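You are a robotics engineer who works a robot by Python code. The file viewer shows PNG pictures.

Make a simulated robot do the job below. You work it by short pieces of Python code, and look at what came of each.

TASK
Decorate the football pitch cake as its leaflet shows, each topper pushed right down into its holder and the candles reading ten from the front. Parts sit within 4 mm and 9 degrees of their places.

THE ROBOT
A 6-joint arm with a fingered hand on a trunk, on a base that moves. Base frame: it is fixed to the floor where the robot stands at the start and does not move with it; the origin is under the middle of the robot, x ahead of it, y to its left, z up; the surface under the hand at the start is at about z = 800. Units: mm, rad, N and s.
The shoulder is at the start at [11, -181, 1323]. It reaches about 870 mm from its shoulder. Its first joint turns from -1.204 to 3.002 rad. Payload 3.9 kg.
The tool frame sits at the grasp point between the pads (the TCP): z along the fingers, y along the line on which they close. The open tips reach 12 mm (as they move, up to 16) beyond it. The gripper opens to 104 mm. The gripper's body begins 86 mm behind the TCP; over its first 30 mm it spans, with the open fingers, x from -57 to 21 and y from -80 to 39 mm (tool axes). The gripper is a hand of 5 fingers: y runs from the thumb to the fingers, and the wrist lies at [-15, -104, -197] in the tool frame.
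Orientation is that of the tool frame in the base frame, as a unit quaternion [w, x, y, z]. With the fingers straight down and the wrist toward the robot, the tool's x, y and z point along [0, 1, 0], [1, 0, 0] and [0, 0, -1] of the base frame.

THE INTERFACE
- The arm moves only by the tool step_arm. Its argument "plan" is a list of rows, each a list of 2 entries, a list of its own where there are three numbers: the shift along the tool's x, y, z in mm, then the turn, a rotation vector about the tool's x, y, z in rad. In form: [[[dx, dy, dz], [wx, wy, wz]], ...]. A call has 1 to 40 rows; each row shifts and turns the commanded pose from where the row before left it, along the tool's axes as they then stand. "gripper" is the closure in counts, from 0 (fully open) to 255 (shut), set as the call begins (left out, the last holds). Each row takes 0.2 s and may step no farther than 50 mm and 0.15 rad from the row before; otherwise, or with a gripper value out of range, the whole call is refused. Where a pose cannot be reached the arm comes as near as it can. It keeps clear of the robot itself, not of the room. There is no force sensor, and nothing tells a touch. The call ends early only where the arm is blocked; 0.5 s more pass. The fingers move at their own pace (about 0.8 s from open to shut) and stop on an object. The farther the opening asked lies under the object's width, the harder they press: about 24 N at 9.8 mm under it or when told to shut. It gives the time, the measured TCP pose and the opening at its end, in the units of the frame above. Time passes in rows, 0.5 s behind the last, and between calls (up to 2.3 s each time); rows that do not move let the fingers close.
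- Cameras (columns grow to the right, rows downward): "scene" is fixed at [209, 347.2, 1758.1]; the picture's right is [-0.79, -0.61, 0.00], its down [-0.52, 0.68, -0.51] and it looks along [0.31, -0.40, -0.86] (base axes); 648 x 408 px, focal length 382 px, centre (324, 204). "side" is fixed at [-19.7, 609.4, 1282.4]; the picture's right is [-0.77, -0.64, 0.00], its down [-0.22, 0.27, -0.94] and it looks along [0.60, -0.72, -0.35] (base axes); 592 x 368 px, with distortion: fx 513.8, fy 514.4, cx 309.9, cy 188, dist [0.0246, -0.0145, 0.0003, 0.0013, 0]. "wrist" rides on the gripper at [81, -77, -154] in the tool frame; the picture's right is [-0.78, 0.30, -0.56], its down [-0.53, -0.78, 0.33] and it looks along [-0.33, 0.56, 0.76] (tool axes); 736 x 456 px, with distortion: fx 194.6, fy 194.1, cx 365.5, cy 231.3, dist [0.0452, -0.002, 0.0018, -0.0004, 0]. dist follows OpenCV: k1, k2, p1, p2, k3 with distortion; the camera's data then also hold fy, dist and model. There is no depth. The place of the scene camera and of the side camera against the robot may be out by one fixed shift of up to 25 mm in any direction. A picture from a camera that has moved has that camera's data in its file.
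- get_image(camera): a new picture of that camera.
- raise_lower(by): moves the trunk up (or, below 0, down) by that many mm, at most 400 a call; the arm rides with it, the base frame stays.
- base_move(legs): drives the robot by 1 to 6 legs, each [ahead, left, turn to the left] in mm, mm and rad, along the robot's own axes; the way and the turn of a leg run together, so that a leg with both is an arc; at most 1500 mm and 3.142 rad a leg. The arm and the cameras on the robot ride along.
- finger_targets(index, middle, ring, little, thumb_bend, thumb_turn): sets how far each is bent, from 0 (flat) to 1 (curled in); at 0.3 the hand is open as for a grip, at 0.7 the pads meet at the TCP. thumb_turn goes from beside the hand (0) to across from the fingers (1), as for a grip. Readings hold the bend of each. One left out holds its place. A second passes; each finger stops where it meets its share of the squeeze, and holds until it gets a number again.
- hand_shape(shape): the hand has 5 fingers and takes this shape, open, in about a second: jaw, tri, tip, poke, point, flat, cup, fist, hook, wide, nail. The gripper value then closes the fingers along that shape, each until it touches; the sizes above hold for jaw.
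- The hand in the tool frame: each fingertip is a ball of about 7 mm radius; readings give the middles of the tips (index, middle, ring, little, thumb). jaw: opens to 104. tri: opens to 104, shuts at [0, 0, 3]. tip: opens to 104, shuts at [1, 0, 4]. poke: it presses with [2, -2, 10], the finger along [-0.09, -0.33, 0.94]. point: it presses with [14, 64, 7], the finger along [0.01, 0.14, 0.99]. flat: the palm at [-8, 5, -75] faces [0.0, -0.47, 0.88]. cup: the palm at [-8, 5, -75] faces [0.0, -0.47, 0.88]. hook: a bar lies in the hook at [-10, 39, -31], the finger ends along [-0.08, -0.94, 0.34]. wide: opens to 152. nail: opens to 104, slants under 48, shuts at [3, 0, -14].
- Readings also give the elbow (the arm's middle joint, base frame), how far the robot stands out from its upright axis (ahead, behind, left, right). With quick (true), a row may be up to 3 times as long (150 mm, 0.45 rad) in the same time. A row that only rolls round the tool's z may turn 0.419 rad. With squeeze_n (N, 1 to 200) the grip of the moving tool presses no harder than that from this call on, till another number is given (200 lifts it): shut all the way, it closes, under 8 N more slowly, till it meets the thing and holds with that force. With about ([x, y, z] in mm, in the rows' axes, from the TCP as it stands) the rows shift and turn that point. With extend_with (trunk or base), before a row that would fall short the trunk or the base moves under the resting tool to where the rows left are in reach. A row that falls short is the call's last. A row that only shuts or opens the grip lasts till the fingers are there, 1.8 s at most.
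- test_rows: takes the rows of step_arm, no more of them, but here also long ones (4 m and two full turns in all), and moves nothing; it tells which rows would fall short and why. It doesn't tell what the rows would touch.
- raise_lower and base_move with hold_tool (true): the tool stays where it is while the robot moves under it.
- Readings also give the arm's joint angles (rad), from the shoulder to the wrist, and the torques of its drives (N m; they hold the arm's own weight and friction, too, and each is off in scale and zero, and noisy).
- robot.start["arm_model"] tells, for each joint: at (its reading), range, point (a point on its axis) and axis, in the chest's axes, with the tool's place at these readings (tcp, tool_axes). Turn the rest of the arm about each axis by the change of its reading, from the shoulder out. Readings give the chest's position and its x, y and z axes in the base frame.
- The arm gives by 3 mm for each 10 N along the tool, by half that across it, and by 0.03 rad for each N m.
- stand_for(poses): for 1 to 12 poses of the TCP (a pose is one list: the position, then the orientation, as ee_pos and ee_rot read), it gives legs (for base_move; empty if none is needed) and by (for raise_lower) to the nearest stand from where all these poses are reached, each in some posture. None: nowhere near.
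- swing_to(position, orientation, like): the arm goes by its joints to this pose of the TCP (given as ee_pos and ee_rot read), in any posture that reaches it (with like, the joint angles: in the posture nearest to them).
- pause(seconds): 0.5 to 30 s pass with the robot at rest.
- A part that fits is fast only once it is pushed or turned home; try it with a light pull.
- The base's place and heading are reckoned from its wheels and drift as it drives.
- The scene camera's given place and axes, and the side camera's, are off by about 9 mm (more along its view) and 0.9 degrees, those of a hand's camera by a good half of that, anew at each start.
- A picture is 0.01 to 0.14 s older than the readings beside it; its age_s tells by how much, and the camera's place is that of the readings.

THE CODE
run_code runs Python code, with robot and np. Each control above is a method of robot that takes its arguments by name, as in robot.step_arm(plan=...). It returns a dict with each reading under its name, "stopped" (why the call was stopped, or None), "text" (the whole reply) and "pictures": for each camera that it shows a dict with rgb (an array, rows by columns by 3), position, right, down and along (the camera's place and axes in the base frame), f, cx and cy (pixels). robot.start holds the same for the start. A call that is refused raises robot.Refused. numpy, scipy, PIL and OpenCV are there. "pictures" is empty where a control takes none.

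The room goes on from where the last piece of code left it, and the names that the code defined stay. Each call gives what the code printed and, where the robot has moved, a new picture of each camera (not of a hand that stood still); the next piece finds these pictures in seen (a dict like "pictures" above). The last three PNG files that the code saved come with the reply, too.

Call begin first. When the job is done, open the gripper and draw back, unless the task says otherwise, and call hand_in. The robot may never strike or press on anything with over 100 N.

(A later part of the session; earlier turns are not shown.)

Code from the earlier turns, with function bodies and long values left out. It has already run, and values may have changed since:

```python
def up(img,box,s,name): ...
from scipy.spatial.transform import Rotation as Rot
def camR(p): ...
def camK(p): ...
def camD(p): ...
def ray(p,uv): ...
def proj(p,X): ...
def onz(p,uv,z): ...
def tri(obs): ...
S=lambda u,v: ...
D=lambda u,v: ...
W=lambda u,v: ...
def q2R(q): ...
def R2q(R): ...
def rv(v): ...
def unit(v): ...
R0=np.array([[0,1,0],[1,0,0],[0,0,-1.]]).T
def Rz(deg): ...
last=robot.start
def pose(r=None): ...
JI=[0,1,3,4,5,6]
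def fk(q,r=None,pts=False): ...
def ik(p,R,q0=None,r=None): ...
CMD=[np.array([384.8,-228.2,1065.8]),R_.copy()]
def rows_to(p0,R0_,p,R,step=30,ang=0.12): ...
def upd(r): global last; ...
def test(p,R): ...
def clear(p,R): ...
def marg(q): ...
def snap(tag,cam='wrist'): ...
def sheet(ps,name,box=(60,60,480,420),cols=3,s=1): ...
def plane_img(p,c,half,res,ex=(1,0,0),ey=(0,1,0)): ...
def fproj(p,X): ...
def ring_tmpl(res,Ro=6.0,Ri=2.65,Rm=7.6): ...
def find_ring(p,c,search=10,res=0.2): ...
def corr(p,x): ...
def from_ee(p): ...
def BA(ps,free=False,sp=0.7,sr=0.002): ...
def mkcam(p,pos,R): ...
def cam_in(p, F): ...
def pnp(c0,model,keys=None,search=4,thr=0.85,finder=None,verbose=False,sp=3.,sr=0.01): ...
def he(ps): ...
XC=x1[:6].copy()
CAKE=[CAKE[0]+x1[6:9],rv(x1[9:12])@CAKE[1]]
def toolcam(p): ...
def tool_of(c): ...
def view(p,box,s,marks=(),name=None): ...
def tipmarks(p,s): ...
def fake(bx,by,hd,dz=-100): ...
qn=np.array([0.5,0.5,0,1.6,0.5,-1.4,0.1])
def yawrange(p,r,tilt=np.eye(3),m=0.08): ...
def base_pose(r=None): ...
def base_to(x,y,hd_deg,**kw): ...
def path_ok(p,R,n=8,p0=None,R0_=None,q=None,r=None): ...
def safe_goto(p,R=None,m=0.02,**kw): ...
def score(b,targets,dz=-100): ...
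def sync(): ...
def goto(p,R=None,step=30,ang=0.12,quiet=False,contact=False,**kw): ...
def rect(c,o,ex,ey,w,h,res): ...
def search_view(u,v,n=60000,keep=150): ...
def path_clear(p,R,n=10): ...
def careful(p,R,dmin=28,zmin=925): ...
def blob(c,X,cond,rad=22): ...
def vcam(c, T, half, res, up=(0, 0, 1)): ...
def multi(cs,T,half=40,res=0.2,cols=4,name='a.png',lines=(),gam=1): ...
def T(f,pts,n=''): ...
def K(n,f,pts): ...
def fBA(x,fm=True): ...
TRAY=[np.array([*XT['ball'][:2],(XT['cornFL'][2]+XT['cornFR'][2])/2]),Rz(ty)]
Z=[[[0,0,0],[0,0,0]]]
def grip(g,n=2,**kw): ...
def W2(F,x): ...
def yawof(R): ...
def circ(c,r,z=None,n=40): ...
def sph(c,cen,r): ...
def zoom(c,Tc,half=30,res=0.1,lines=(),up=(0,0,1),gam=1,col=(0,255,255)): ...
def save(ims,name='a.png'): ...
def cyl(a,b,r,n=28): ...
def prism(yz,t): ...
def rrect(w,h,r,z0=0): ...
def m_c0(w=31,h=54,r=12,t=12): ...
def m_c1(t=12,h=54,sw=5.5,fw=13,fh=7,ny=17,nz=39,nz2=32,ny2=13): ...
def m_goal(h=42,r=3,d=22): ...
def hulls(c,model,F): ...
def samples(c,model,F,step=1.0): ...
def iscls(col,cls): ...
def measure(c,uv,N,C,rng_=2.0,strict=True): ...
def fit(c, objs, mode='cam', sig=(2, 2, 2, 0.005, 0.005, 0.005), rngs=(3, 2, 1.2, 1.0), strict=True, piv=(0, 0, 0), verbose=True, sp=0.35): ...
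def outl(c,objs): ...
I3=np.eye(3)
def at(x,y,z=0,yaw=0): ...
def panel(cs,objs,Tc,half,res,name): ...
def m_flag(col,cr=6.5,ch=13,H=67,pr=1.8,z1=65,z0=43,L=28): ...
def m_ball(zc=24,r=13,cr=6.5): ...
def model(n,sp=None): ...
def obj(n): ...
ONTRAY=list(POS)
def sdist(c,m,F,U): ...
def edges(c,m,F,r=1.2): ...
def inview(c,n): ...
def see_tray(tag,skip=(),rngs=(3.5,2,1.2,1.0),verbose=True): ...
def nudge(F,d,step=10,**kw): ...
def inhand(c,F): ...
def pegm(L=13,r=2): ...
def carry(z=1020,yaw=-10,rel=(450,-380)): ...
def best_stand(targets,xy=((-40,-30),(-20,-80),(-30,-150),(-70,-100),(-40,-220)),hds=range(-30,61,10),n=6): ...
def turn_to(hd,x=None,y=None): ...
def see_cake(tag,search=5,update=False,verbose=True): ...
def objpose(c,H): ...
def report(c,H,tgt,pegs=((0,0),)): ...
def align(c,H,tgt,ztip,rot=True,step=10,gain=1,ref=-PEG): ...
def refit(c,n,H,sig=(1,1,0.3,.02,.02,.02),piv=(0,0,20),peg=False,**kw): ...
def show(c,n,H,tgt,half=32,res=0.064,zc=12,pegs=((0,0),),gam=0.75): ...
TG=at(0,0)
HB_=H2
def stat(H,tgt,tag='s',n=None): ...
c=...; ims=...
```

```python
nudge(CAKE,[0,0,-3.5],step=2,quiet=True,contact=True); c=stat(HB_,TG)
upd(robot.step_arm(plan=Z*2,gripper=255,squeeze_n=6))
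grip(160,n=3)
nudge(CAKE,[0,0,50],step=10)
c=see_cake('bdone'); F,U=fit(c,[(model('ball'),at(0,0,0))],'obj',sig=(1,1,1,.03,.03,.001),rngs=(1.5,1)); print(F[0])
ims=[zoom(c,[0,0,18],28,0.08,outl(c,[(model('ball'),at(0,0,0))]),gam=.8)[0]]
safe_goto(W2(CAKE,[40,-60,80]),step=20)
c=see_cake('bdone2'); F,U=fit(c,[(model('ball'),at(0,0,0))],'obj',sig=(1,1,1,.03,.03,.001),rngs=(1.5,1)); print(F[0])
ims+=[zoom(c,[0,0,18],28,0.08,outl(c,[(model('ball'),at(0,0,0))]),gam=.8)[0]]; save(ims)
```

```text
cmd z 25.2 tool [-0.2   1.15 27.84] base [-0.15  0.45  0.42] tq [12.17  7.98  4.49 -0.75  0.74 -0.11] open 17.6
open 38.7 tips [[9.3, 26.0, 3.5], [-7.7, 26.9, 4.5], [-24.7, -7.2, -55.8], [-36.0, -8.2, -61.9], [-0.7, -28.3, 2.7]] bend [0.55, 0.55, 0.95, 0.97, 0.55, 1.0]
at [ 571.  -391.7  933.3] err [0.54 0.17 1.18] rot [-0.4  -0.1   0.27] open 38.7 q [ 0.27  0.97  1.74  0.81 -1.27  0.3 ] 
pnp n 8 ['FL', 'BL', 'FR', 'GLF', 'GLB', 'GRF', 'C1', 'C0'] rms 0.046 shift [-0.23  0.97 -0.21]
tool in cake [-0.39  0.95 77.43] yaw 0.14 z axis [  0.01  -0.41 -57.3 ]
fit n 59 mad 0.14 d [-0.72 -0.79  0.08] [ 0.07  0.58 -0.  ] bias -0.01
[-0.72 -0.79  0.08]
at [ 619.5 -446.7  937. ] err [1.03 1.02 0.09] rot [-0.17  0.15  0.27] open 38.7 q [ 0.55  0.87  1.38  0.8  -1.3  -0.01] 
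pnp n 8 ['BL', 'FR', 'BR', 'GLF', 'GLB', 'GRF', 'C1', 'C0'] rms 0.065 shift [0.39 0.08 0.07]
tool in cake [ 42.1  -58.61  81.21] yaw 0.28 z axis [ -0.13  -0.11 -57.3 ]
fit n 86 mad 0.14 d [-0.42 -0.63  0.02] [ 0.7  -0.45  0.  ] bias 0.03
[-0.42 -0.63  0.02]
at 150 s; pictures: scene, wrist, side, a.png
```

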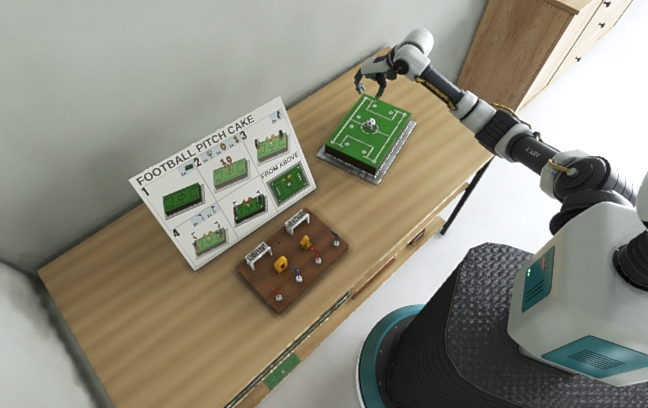

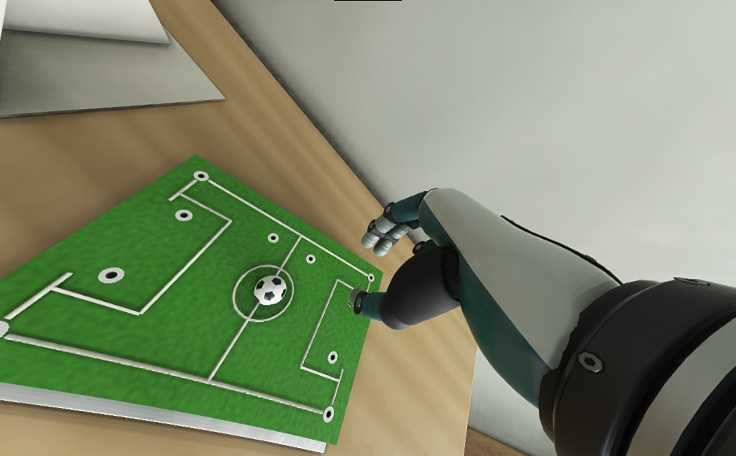

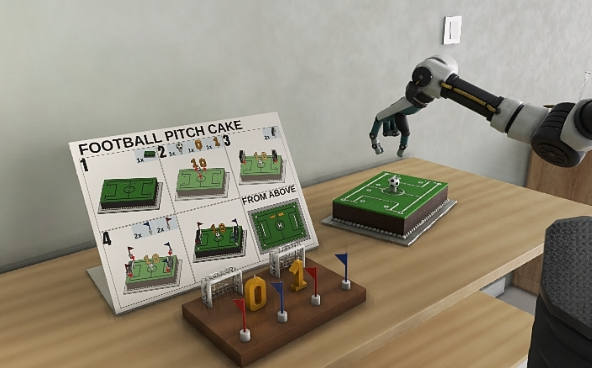

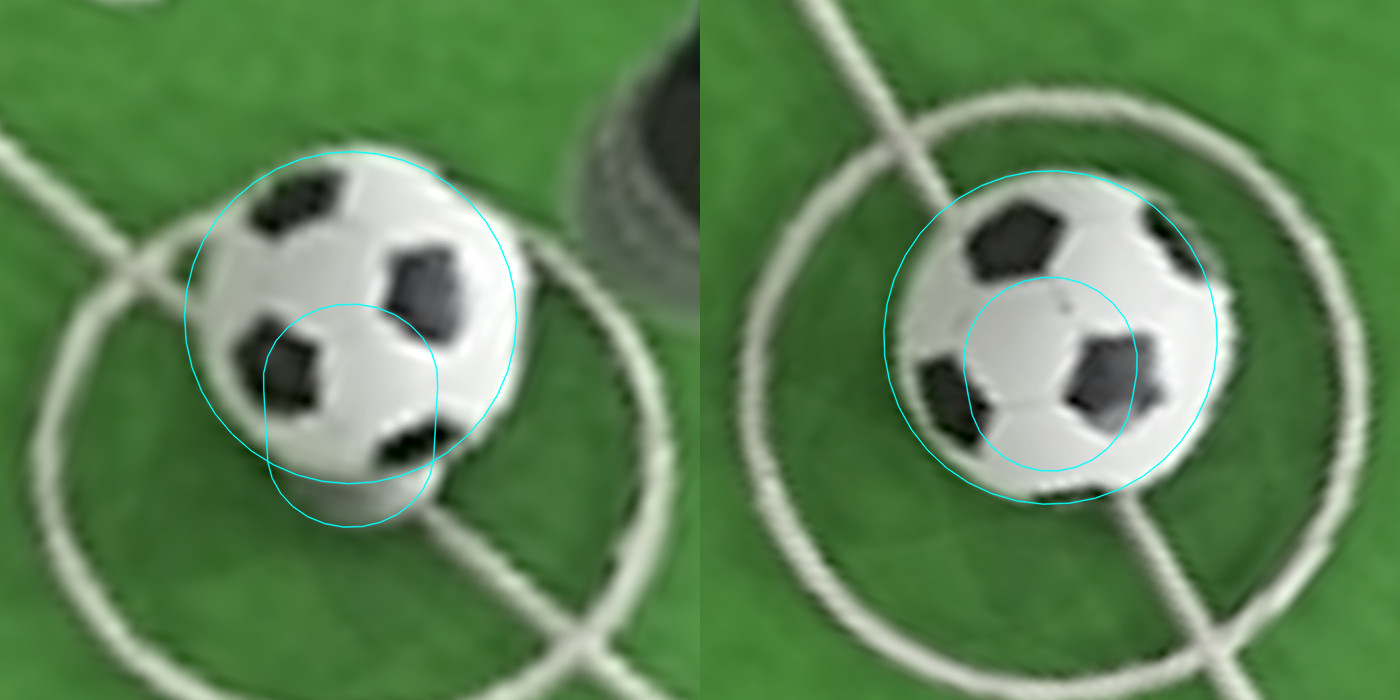

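```python
def reg_tray(tag='rt'):
    p=snap(tag); cw=corr(p,XC); c=cam_in(cw,TRAY)
    c,U=fit(c,[obj(n) for n in ONTRAY if inview(c,n)],rngs=(6,4,2,1.2,1.0),sig=(5,5,1.5,.006,.006,.006))
    R=Rz(yawof(camR(cw)@camR(c).T)); o=cw['position']-R@c['position']; print('tray',o,yawof(R),'shift',o-TRAY[0]); TRAY[0]=np.array([o[0],o[1],TRAY[0][2]]); TRAY[1]=R
    view(c,(0,100,460,456),2.5,[(fproj(c,l),(0,255,255),'l') for l in outl(c,[obj(n) for n in ONTRAY])],'r.png'); return c
def servo_tray(c,want,yaw=0,step=10,rot=True):
    t,R=tool_of(c); dR=(Rz(yaw)@R0)@R.T if rot else I3
    return goto(CMD[0]+TRAY[1]@(np.array(want,float)-t),TRAY[1]@dR@TRAY[1].T@CMD[1],step=step,quiet=True)
nudge(CAKE,[0,0,70],step=25); carry(); turn_to(41); grip(165)
careful(W2(TRAY,[-60,45,150]),TRAY[1]@R0)
safe_goto(W2(TRAY,[-60,45,100]))
c=reg_tray()
```

```text
at [ 618.6 -447.1 1008.1] err [0.13 0.62 1.19] rot [-0.16 -0.01  0.27] open 38.7 q [ 0.68  0.91  1.41  0.81 -1.45  0.01] 
at [ 488.8 -282.6 1019.7] err [ 0.48  2.15 -0.3 ] rot [-0.08  0.08  0.13] open 38.7 q [ 0.25  1.03  2.26  0.8  -1.6   0.71] 
base [-39.2 -29.4] 41.65403170601085 tcp [ 546.3  -17.2 1020.5] cmd diff [-3.29 -2.96  0.5 ] [ 0.04 -0.16 -0.06]
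open 35.0 tips [[9.6, 25.0, 4.2], [-7.6, 25.8, 3.6], [-24.8, -7.2, -54.8], [-35.5, -8.5, -60.4], [-0.6, -25.9, 3.4]] bend [0.55, 0.56, 0.95, 0.96, 0.56, 1.0]
skip [505.16 135.32 975.81] [ 0.62 -0.23  0.    1.77 -0.73 -1.83  0.57] 0.013473061556306157
at [505.7 135.8 924.1] err [ 0.54  0.48 -1.71] rot [0. 0. 0.] open 34.6 q [ 0.45 -0.04  1.95 -0.15 -1.71  0.11] 
fit n 621 mad 0.16 d [2.37 0.68 0.87] [-0.2  -0.14  0.1 ] bias 0.04
tray [556.45  84.38 825.38] -8.064076625778963 shift [-1.68  2.16 -0.44]
at 159 s; pictures: scene, wrist, side, r.png
```

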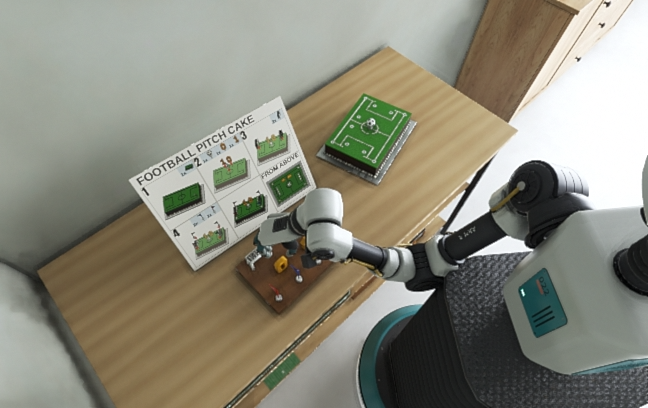

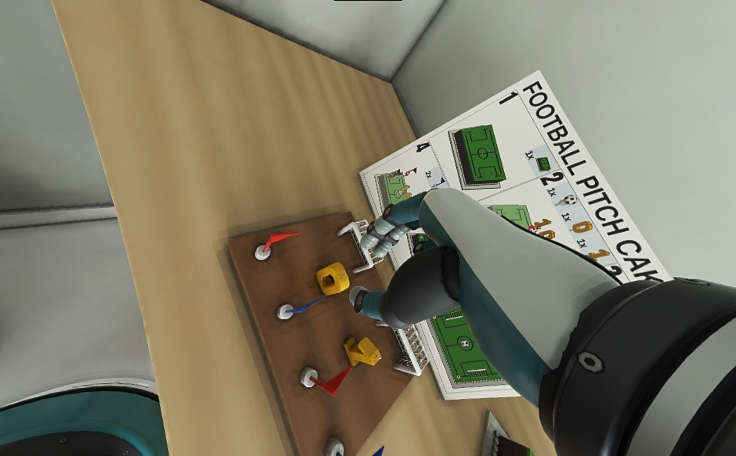

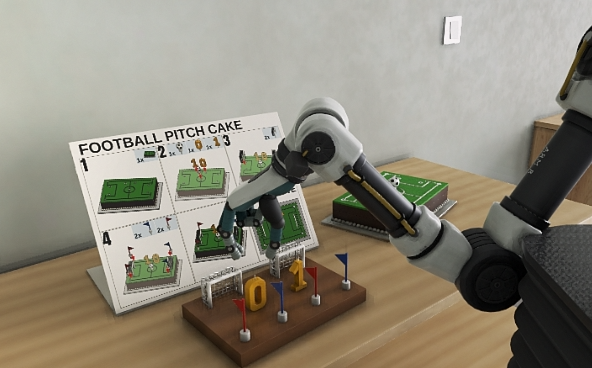

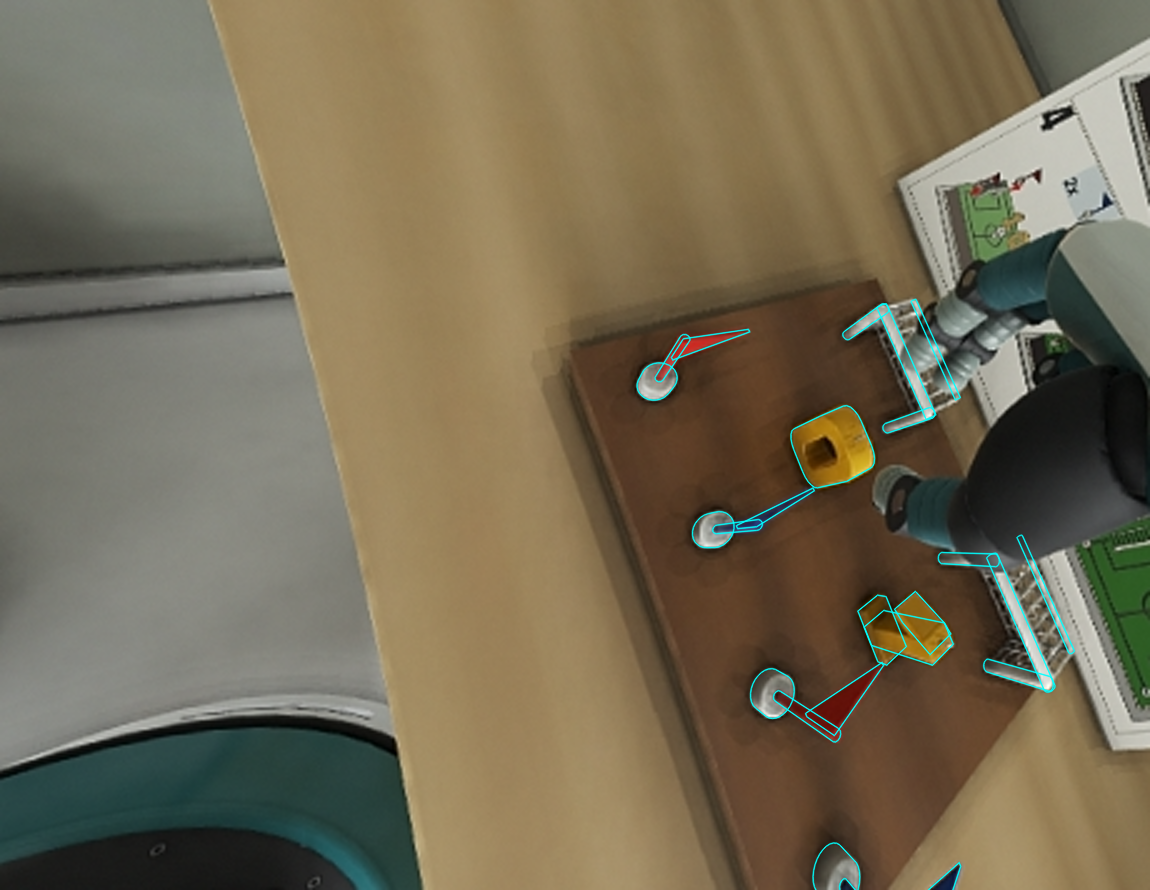

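```python
def safe_goto(p,R=None,m=0.02,**kw):
    R=CMD[1] if R is None else R
    mm,q=path_ok(p,R)
    if mm<m: raise RuntimeError('unreachable %s %s %.3f'%(p,q,mm))
    r=goto(p,R,**kw)
    if r.get('short'): raise RuntimeError('fell short')
    return r
grip(184)
Rg=TRAY[1]@Rz(-6)@R0
for z in(100,75,48): print(z,path_ok(W2(TRAY,[-60,47,z]),Rg))
safe_goto(W2(TRAY,[-60,47,85]),Rg,step=20,ang=0.1)
c=see_tray('c0a'); servo_tray(c,[-60,47,72],-6); c=see_tray('c0b')
save([zoom(c,[-65,45,45],45,0.09,outl(c,[obj('c0'),obj('f2')]))[0]])
up(robot.get_image(camera='side')['pictures']['side']['rgb'],(180,180,380,368),5,'b.png')
```

```text
open 30.6 tips [[9.0, 21.7, 3.4], [-8.5, 21.8, 4.4], [-24.8, -7.2, -54.8], [-35.9, -7.5, -61.5], [-0.7, -22.1, 2.8]] bend [0.59, 0.59, 0.95, 0.96, 0.58, 1.0]
100 (0.1664663927556986, array([ 0.53, -0.23,  0.  ,  1.7 , -0.77, -1.74,  0.73]))
75 (0.17119605851940234, array([ 0.49, -0.23,  0.  ,  1.67, -0.76, -1.68,  0.77]))
48 (0.1777971103270766, array([ 0.45, -0.22,  0.  ,  1.64, -0.74, -1.62,  0.82]))
at [503.9 137.4 914. ] err [ 0.27 -1.94  3.19] rot [-0.39  0.13 10.58] open 30.7 q [ 0.48 -0.22  1.76 -0.67 -1.67  0.58] 
!! off; resync []
Traceback (most recent call last):
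  File "code48", line 12, in <module>
    safe_goto(W2(TRAY,[-60,47,85]),Rg,step=20,ang=0.1)
    ~~~~~~~~~^^^^^^^^^^^^^^^^^^^^^^^^^^^^^^^^^^^^^^^^^
  File "code48", line 7, in safe_goto
    if r.get('short'): raise RuntimeError('fell short')
                       ^^^^^^^^^^^^^^^^^^^^^^^^^^^^^^^^
RuntimeError: fell short
at 162 s; pictures: scene, wrist, side
```

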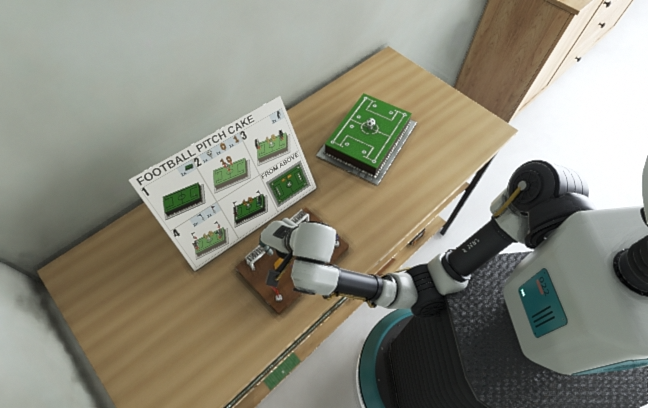

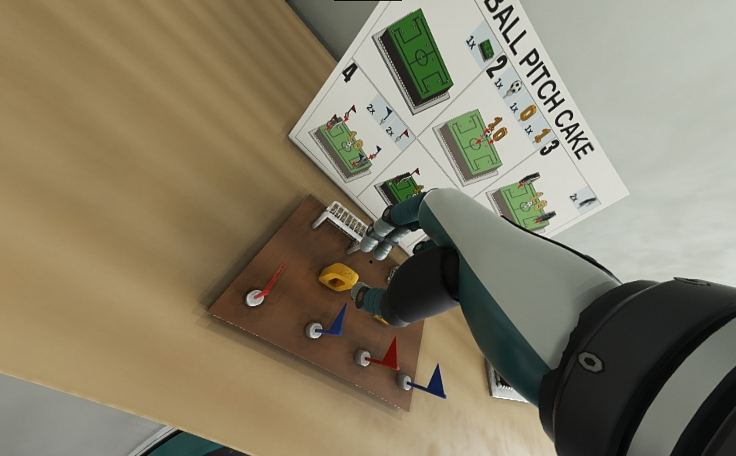

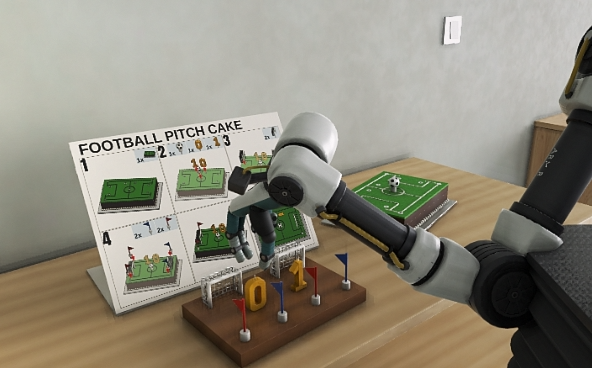

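```python
print(last['text'][-500:]); print(last['elbow'])
print(test(W2(TRAY,[-60,47,85]),Rg))
print(test(W2(TRAY,[-60,47,48]),CMD[1]))
def relelbow(q,r=None):
    r=r or last; J=fk(q,r,True)[2]; C=np.array(r['chest axes']).T; return Rz(-yawof(C))@(J[3]-np.array(r['chest position']))
print(relelbow(last['joint angles']), relelbow([0.39,0.04,0,1.68,-0.44,-1.58,0.78]))
for hd in(41,45,48,51,54):
    r=fake(-40,-30,hd); print(hd,[(lambda qe:(round(marg(qe[0]),2),round(qe[1]),relelbow(qe[0],r).round()))(ik(W2(TRAY,[-60,47,z]),Rg,qn,r)) for z in(48,130)])
```

```text
5.68, -0.92, 0.76, -0.19]
elbow: [173.5, 12.0, 940.7]
out of reach, approached as far as the arm can: row 7 (row 7: the arm would meet the robot's body; short by 2.0 mm and 0.087 rad)
joints allow a turn about the tool's z of: [0.0, -2.094]
trunk travel left (down, up): [-324.0, 133.0]
robot x, y, heading: [-39.2, -29.4, 0.727]
stands out: [565.0, 308.0, 284.0, 296.0]
chest position: [-50.1, -40.7, 1219.9]
chest axes: [[0.746, 0.6641, -0.049], [-0.6649, 0.7469, 0.0016], [0.0377, 0.0314, 0.9988]]
[173.5, 12.0, 940.7]
would fall short: row 1, 2 (row 1: the arm would meet the robot's body; short by 2.0 mm and 0.087 rad; another posture of the arm reaches the last pose; with extend_with the robot looks for a place from which the rows are in reach)
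fingertips at the last pose, as now bent (base frame): [[527.0, 144.0, 907.0], [523.0, 127.0, 907.0], [491.0, 118.0, 965.0], [487.0, 107.0, 972.0], [482.0, 146.0, 908.0]]
would fall short: row 1 (row 1: the arm would meet the robot's body; short by 38.0 mm and 0.0 rad; another posture of the arm reaches the last pose; with extend_with the robot looks for a place from which the rows are in reach)
fingertips at the last pose, as now bent (base frame): [[527.0, 148.0, 870.0], [526.0, 131.0, 870.0], [496.0, 116.0, 929.0], [494.0, 105.0, 936.0], [481.0, 142.0, 871.0]]
[ 203.22 -104.72 -280.67] [ 178.57 -190.85 -302.17]
41 [(0.16, 0, array([ 194.,  -99., -284.])), (0.15, 0, array([ 232.,  -94., -259.]))]
45 [(0.25, 0, array([ 187., -127., -294.])), (0.15, 0, array([ 228., -125., -269.]))]
48 [(0.3, 0, array([ 180., -150., -300.])), (0.11, 0, array([ 224., -149., -276.]))]
51 [(0.25, 0, array([ 171., -174., -305.])), (0.06, 0, array([ 217., -176., -282.]))]
54 [(0.21, 0, array([ 160., -200., -309.])), (0.01, 0, array([ 207., -204., -286.]))]
at 162 s; pictures: scene, wrist, side
```

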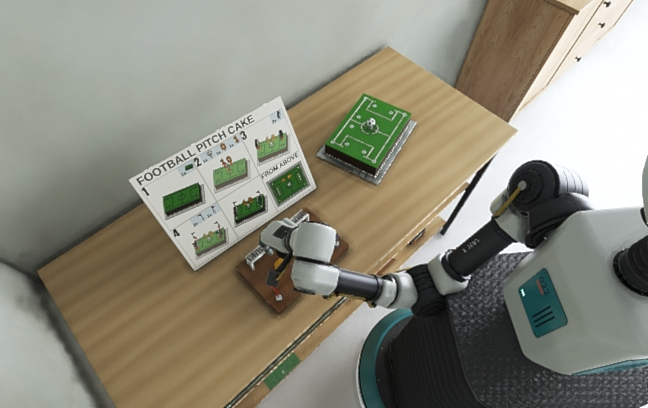

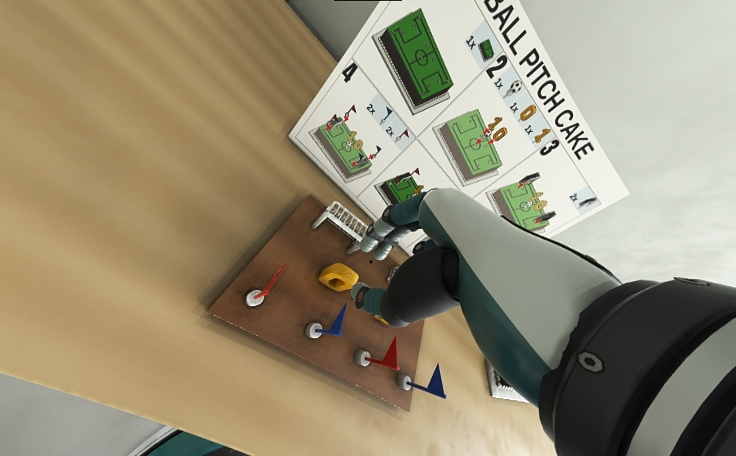

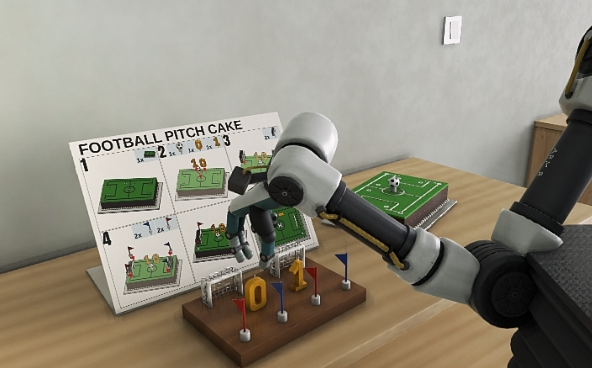

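```python
def score(b,targets,dz=-100,full=False):
    r=fake(*b,dz); ms=[];es=[];zs=[]
    for p,R in targets:
        q,e=ik(np.array(p,float),R,qn,r); ms.append(marg(q)-e/100); E=fk(q,r,True)[2][3]
        es.append(np.hypot(E[0]-b[0],E[1]-b[1])); zs.append(E[2]+max(0,(320+0.145*E[1])-E[0]-20)*2)
    s=min(min(ms),(min(es)-230)/100,(min(zs)-900)/100)
    return (round(s,2),round(min(ms),2),round(min(es)),round(min(zs))) if full else round(s,2)
def best_stand(targets,xy=((-40,-30),(-90,-40),(-90,-100),(-130,-60),(-40,-110)),hds=range(30,66,5),n=6,dz=-100):
    return sorted([(score((bx,by,hd),targets,dz,True),bx,by,hd) for bx,by in xy for hd in hds],reverse=True)[:n]
tg0=[(W2(TRAY,[-60,47,z]),TRAY[1]@Rz(-6)@R0) for z in(48,140)]
tg1=[(W2(TRAY,[-60,-45,z]),TRAY[1]@R0) for z in(45,140)]
for dz in(-100,-150):
    print(dz,best_stand(tg0,dz=dz)); print(best_stand(tg1,dz=dz,hds=range(20,56,5)))
```

```text
-100 [((0.28, 0.28, 287, 1268), -130, -60, 40), ((0.25, 0.25, 295, 1229), -130, -60, 45), ((0.25, 0.25, 270, 1217), -90, -100, 45), ((np.float64(0.21), 0.23, 251, 1227), -90, -40, 40), ((0.19, 0.19, 306, 1186), -130, -60, 50), ((0.19, 0.19, 280, 1175), -90, -100, 50)]
[((0.27, 0.27, 259, 1241), -130, -60, 35), ((0.2, 0.2, 273, 1195), -130, -60, 40), ((np.float64(0.19), 0.21, 249, 1282), -130, -60, 30), ((0.14, 0.14, 291, 1145), -130, -60, 45), ((0.14, 0.14, 249, 1145), -90, -100, 45), ((np.float64(0.13), 0.13, 243, 1150), -90, -40, 40)]
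-150 [((0.21, 0.21, 301, 1208), -130, -60, 40), ((0.17, 0.17, 292, 1245), -130, -60, 35), ((0.15, 0.15, 311, 1168), -130, -60, 45), ((0.15, 0.15, 285, 1159), -90, -100, 45), ((0.14, 0.14, 276, 1197), -90, -100, 40), ((0.14, 0.14, 267, 1164), -90, -40, 40)]
[((0.2, 0.2, 265, 1214), -130, -60, 30), ((0.15, 0.15, 276, 1170), -130, -60, 35), ((np.float64(0.1), 0.15, 240, 1174), -90, -100, 35), ((0.09, 0.09, 255, 1254), -130, -60, 25), ((0.09, 0.09, 253, 1126), -90, -100, 40), ((0.08, 0.08, 291, 1122), -130, -60, 40)]
at 162 s; pictures: none, as the robot has not moved
```

```python
def safe_goto(p,R=None,m=0.02,**kw):
    R=CMD[1] if R is None else R
    mm,q=path_ok(p,R)
    if mm<m: raise RuntimeError('unreachable %s %s %.3f'%(p,q,mm))
    t=test(p,R)
    if 'would fall short' in t: raise RuntimeError(t)
    r=goto(p,R,**kw)
    if r.get('short'): raise RuntimeError('fell short')
    return r
safe_goto(CMD[0]+[25,-30,70],Rz(15)@R0)
r=turn_to(40,-120,-60)
if not r['stopped']:
    safe_goto(W2(TRAY,[-60,47,140]),Rg,step=20,ang=0.1); safe_goto(W2(TRAY,[-60,47,95]),step=20)
    c=reg_tray()
```

```text
at [529.1 109.8 984.7] err [0.2 2.4 0.7] rot [ 0.25 -0.05  0.27] open 30.7 q [ 0.59 -0.    1.94 -0.29 -1.87  0.29] 
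base [-118.7  -62.5] 40.164341438670704 tcp [453.4  62.1 982.9] cmd diff [ 0.64  2.62 -1.1 ] [0.16 0.02 0.14]
at [501.8 138.7 967.1] err [-1.83 -0.64  1.29] rot [-0.13 -0.39  0.1 ] open 30.8 q [ 0.81 -0.15  1.36 -0.67 -1.71  0.79] 
at [502.6 138.5 921.5] err [-1.03 -0.84  0.69] rot [-0.2 -0.3  0.1] open 30.8 q [ 0.74 -0.15  1.32 -0.66 -1.61  0.85] 
fit n 684 mad 0.18 d [ 1.91  0.76 -0.22] [-0.24 -0.13 -0.04] bias 0.00
tray [557.18  86.23 824.84] -8.004779087057187 shift [ 0.73  1.84 -0.98]
at 168 s; pictures: scene, wrist, side, r.png
```

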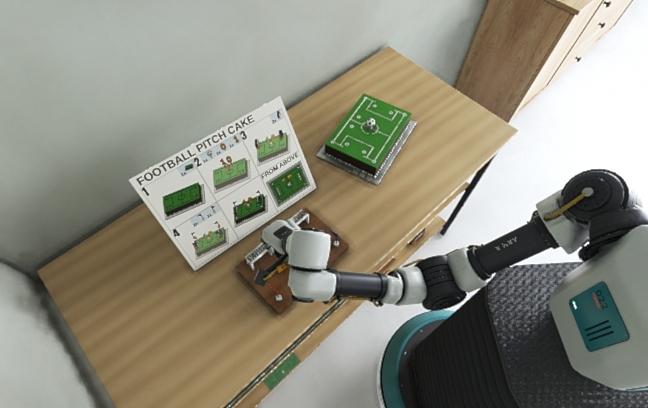

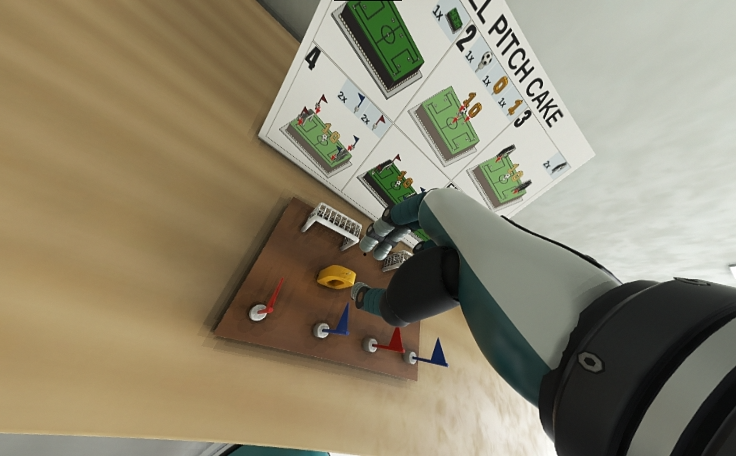

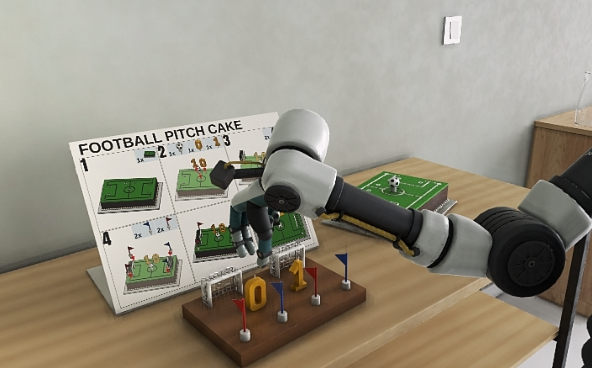

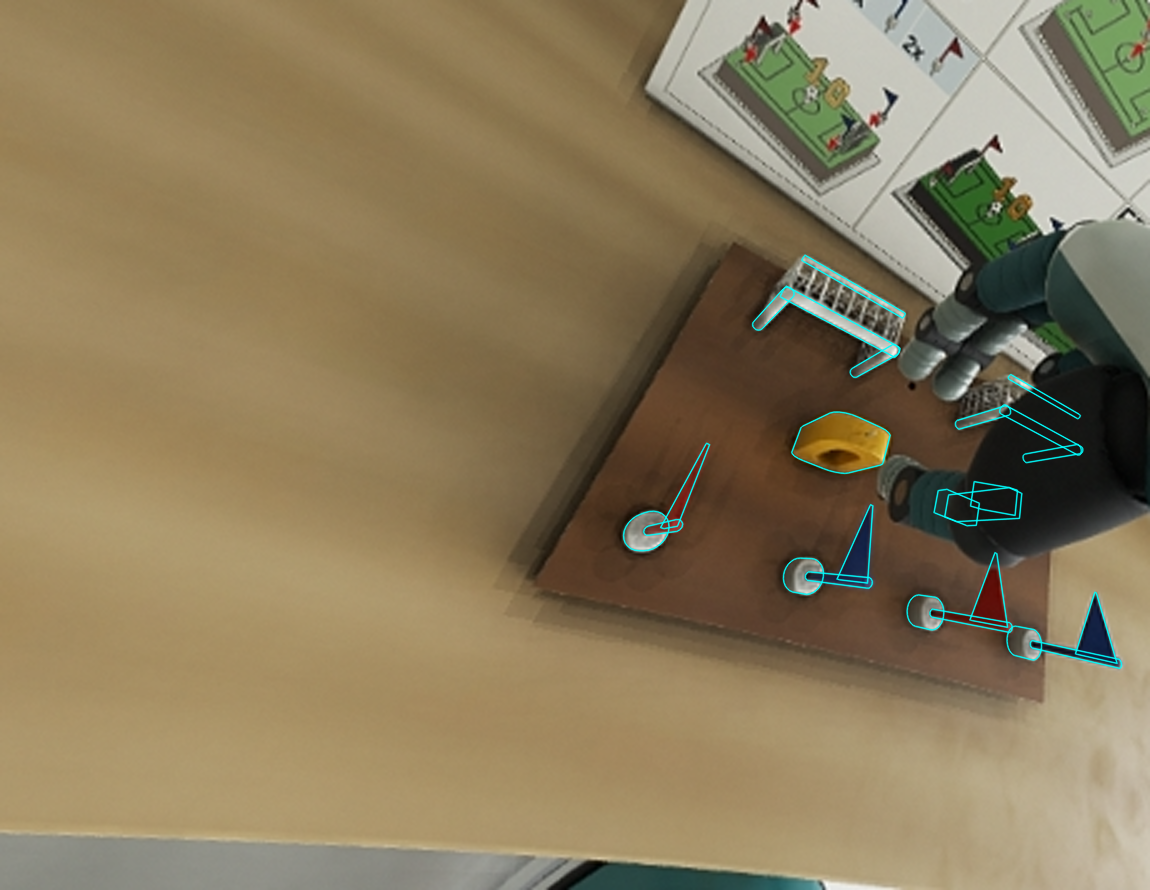

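```python
servo_tray(c,[-60,46.3,70],-6); c=see_tray('c0a')
servo_tray(c,[-60,46.3,57],-6,step=6); c=see_tray('c0b'); i1=zoom(c,[-68,42,45],42,0.1,outl(c,[obj('c0'),obj('f2')]))[0]
servo_tray(c,[-60,46.3,48.5],-6,step=4); c=see_tray('c0c'); i2=zoom(c,[-68,42,45],42,0.1,outl(c,[obj('c0'),obj('f2')]))[0]
save([i1,i2])
up(robot.get_image(camera='side')['pictures']['side']['rgb'],(180,180,380,368),5,'b.png')
```

```text
fit n 654 mad 0.19 d [-0.2  -0.98 -1.06] [-0.24 -0.13 -0.13] bias -0.01
tool in tray [-60.77  45.95  71.27] yaw -5.89 z axis [ -0.13  -0.1  -57.3 ]
fit n 659 mad 0.20 d [ 0.78 -1.18 -0.5 ] [-0.19 -0.12 -0.05] bias -0.04
tool in tray [-59.38  46.51  57.11] yaw -6.45 z axis [  0.2    0.26 -57.3 ]
fit n 566 mad 0.20 d [-1.53 -0.69  0.27] [-0.4  -0.08 -0.15] bias -0.03
tool in tray [-60.06  46.73  48.8 ] yaw -5.93 z axis [ -0.36  -0.2  -57.3 ]
at 171 s; pictures: scene, wrist, side, a.png, b.png
```

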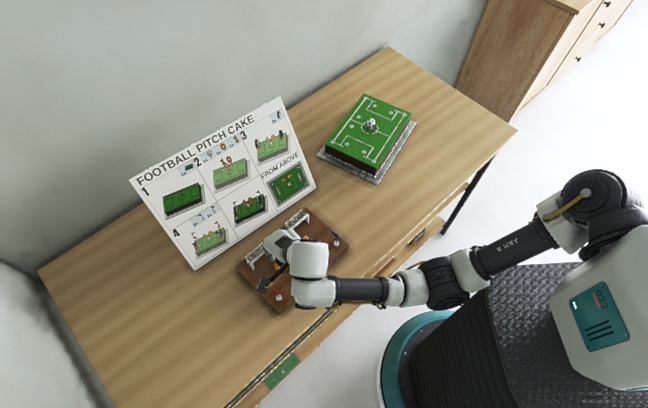

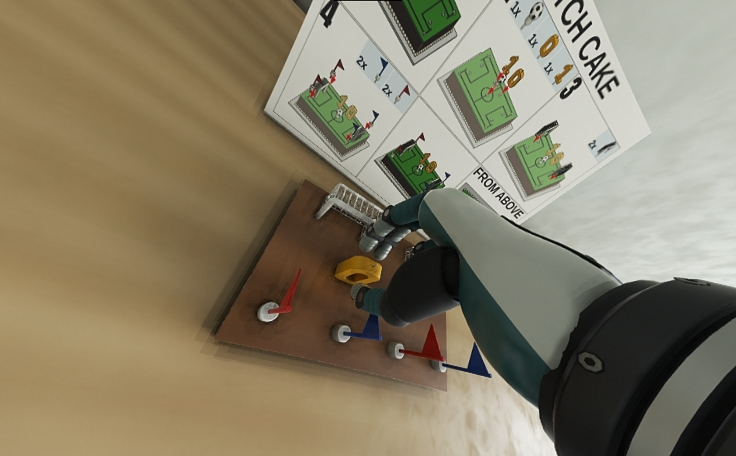

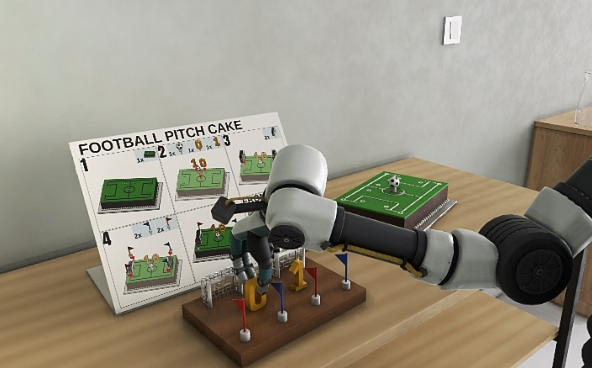

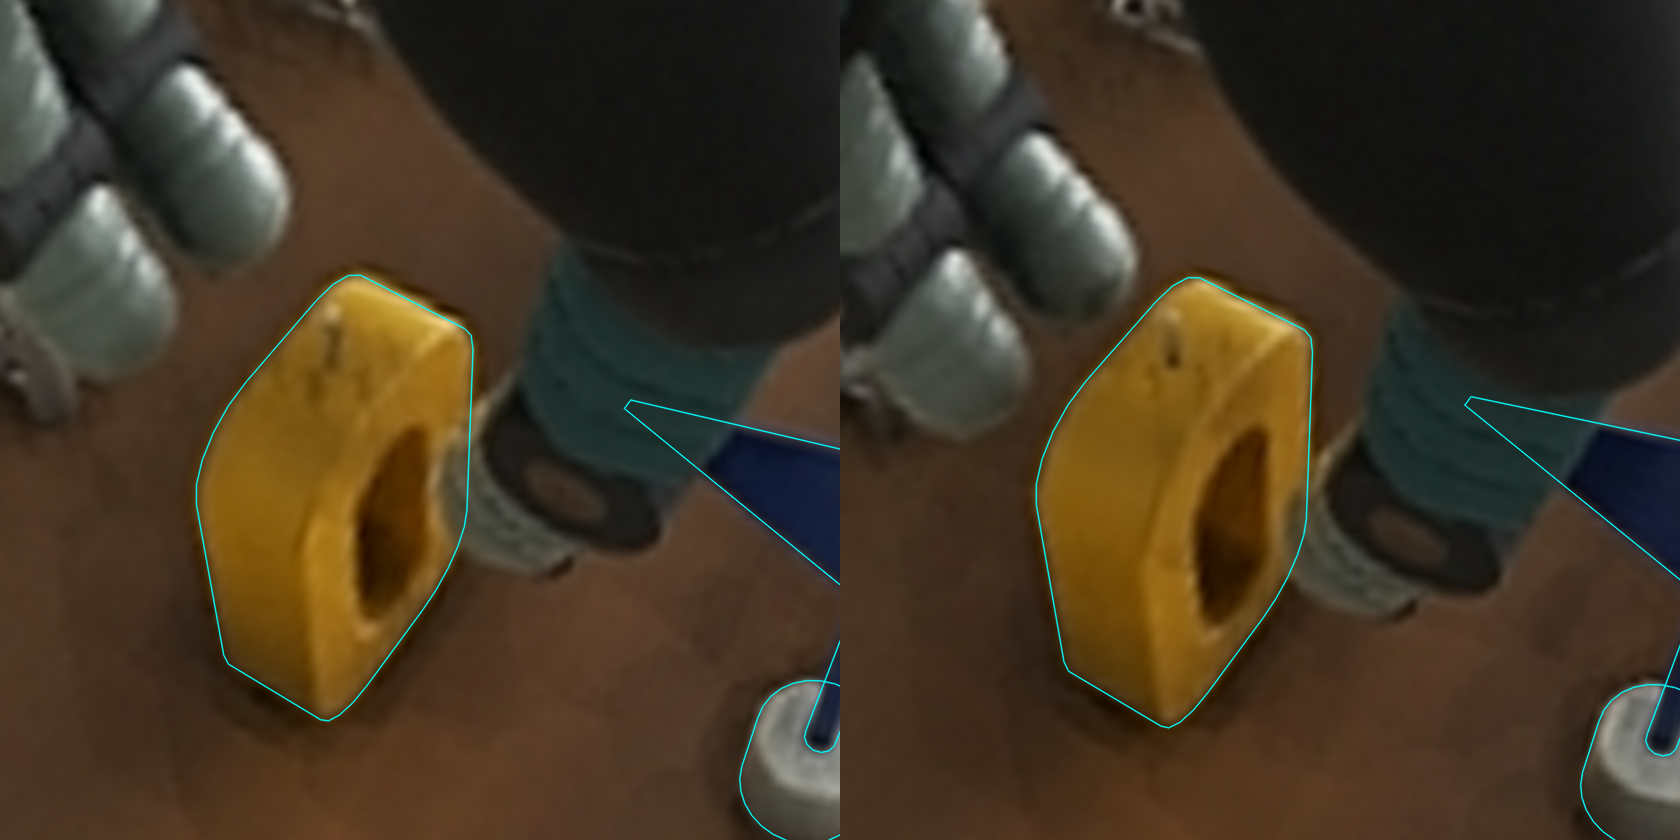

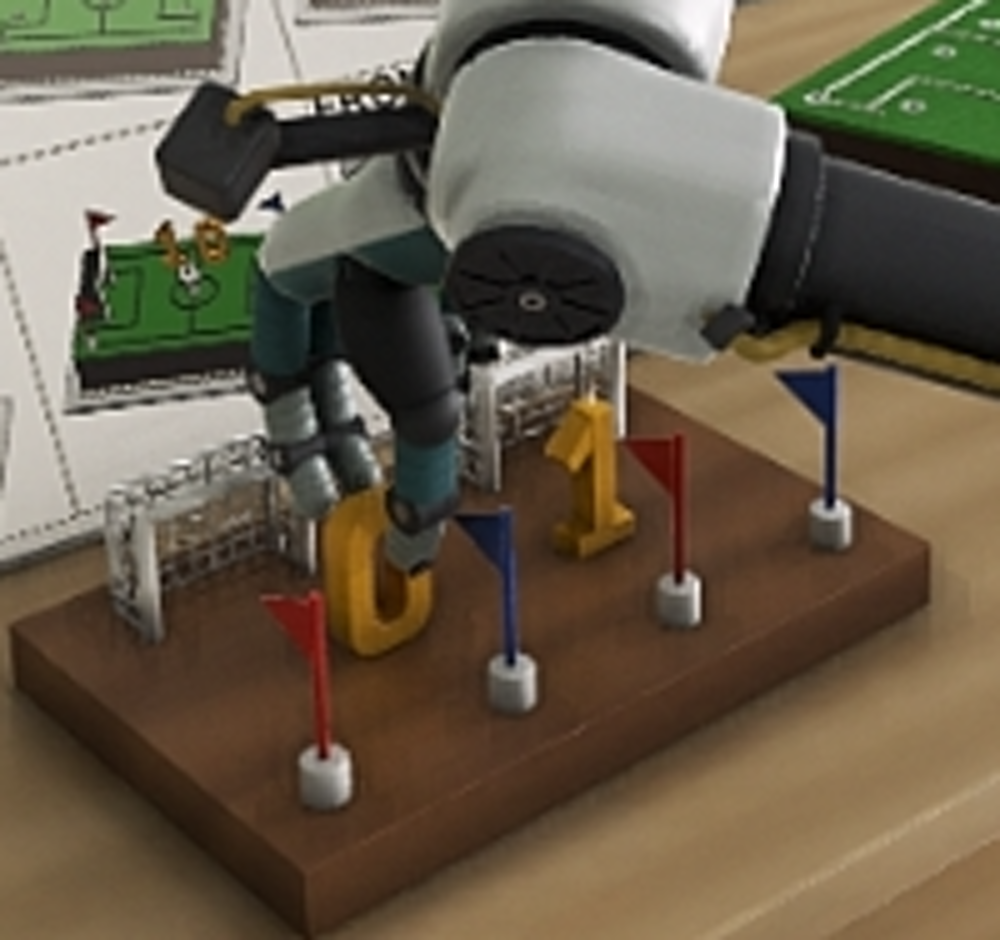

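```python
nudge(TRAY,[0,-0.8,0],quiet=True)
grip(205,n=2); grip(218,n=2); grip(255,n=3,squeeze_n=10)
c=see_tray('c0d',skip=['c0'])
F,U=fit(c,[obj('c0')],'obj',sig=(1,1,0.3,.06,.06,.15),rngs=(3,2,1.2,1),strict=False); print(F[0],np.degrees(Rot.from_matrix(F[1]).as_rotvec()))
save([zoom(c,[-60,45,27],35,0.07,outl(c,[(model('c0'),F)]),gam=.8)[0]])
```

```text
open 22.0 tips [[9.0, 17.1, 3.8], [-9.1, 16.8, 4.3], [-24.0, -6.9, -56.0], [-35.9, -7.5, -61.5], [-0.6, -17.8, 2.4]] bend [0.62, 0.62, 0.95, 0.96, 0.61, 1.0]
open 11.7 tips [[8.3, 14.2, 4.1], [-9.4, 12.9, 4.1], [-24.9, -6.3, -58.5], [-35.7, -8.0, -64.2], [-0.2, -14.3, 3.0]] bend [0.64, 0.66, 0.97, 0.98, 0.66, 1.0]
open 12.4 tips [[8.8, 12.0, 2.5], [-8.9, 12.0, 3.4], [-24.8, -4.1, -65.8], [-36.6, -6.0, -71.3], [0.0, -12.9, 1.5]] bend [0.67, 0.67, 1.0, 1.0, 0.66, 1.0]
fit n 523 mad 0.25 d [-1.25  0.18 -0.46] [-0.31 -0.02  0.01] bias -0.04
tool in tray [-60.57  45.36  48.65] yaw -5.94 z axis [ -0.17  -0.2  -57.3 ]
fit n 85 mad 0.11 d [-0.16 -1.02  0.02] [ 0.66 -0.67 -6.83] bias -0.02
[-60.15  44.     0.02] [ 0.67 -0.67 -6.93]
at 177 s; pictures: scene, wrist, side, a.png
```

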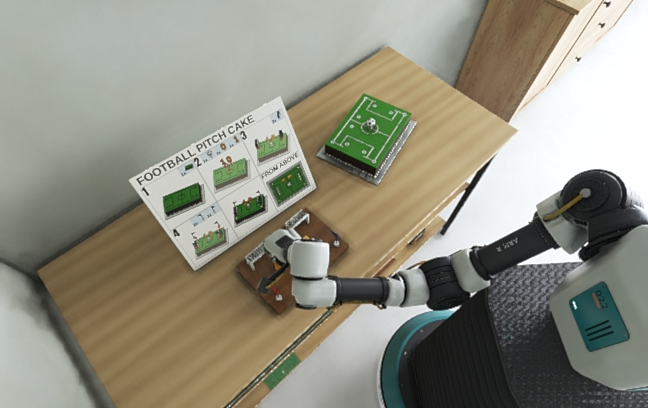

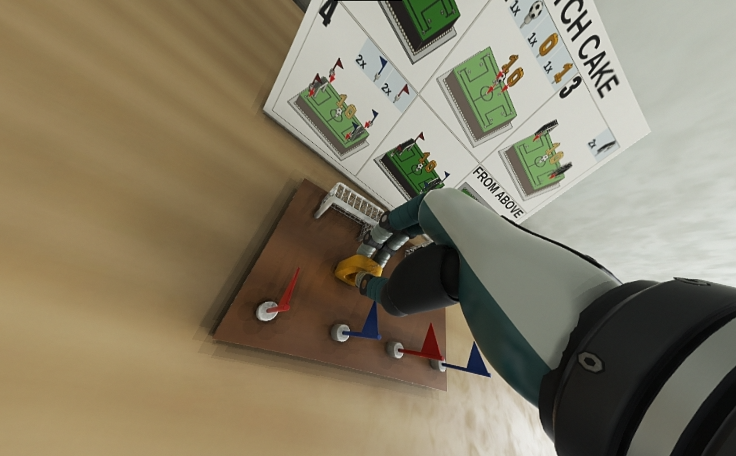

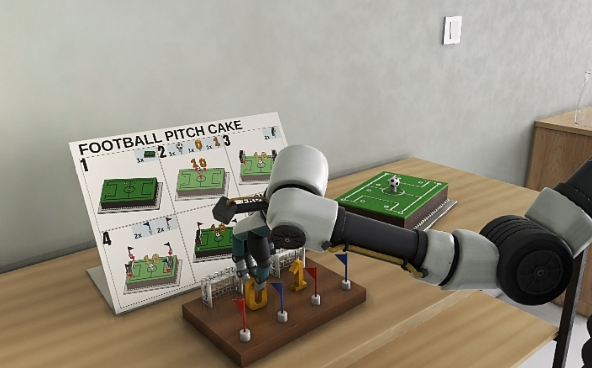

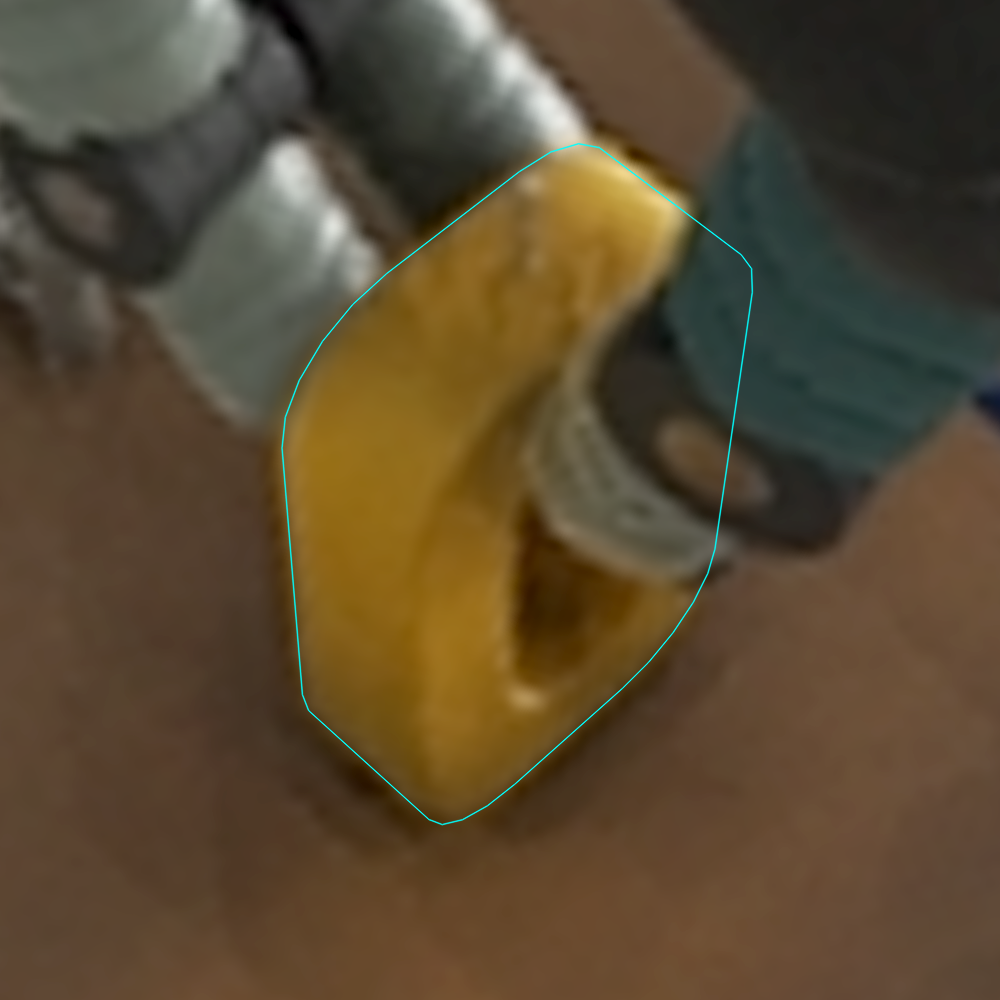

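```python
H0=inhand(c,F); print(H0[0],np.degrees(Rot.from_matrix(H0[1]@R0).as_rotvec()))
def hv(n,H,tag,zc=25,half=36,res=0.09,**kw):
    p=snap(tag); ct=toolcam(p); Hn=refit(p,n,H,**kw) if kw else H
    print('in hand',Hn[0],np.degrees(Rot.from_matrix(Hn[1]@R0).as_rotvec()))
    return Hn,zoom(ct,W2(Hn,[0,0,zc]),half,res,outl(ct,[(model(n),Hn)]),up=(0,0,-1),gam=0.75)[0]
nudge(TRAY,[0,0,24],step=4)
Ha,i1=hv('c0',H0,'c0e',sig=(1,1,.3,.03,.03,.03),piv=(0,0,45),strict=False)
nudge(TRAY,[0,0,85],step=20); ONTRAY.remove('c0')
Hb,i2=hv('c0',H0,'c0f',sig=(1,1,.3,.03,.03,.03),piv=(0,0,45),strict=False)
save([i1,i2]); up(robot.get_image(camera='side')['pictures']['side']['rgb'],(190,140,330,300),6,'b.png')
```

```text
[-1.12  0.68 48.63] [-0.77  0.92  0.99]
at [503.5 138.5 897.6] err [-0.98 -0.98  1.39] rot [ 0.05 -0.04 -0.12] open 12.5 q [ 0.71 -0.14  1.29 -0.65 -1.57  0.88] 
fit n 77 mad 0.13 d [ 0.07 -0.05  0.04] [ 0.17  0.22 -0.11] bias -0.00
in hand [-0.88  0.5  48.67] [-0.6   1.13  0.89]
at [502.8 139.3 982.8] err [-1.68 -0.18  1.59] rot [ 0.05 -0.04 -0.12] open 12.5 q [ 0.84 -0.15  1.36 -0.66 -1.74  0.77] 
fit n 69 mad 0.16 d [0.31 0.07 0.05] [ 0.86  0.42 -0.85] bias -0.08
in hand [-0.48  0.06 48.68] [0.1  1.33 0.15]
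at 180 s; pictures: scene, wrist, side, a.png, b.png
```

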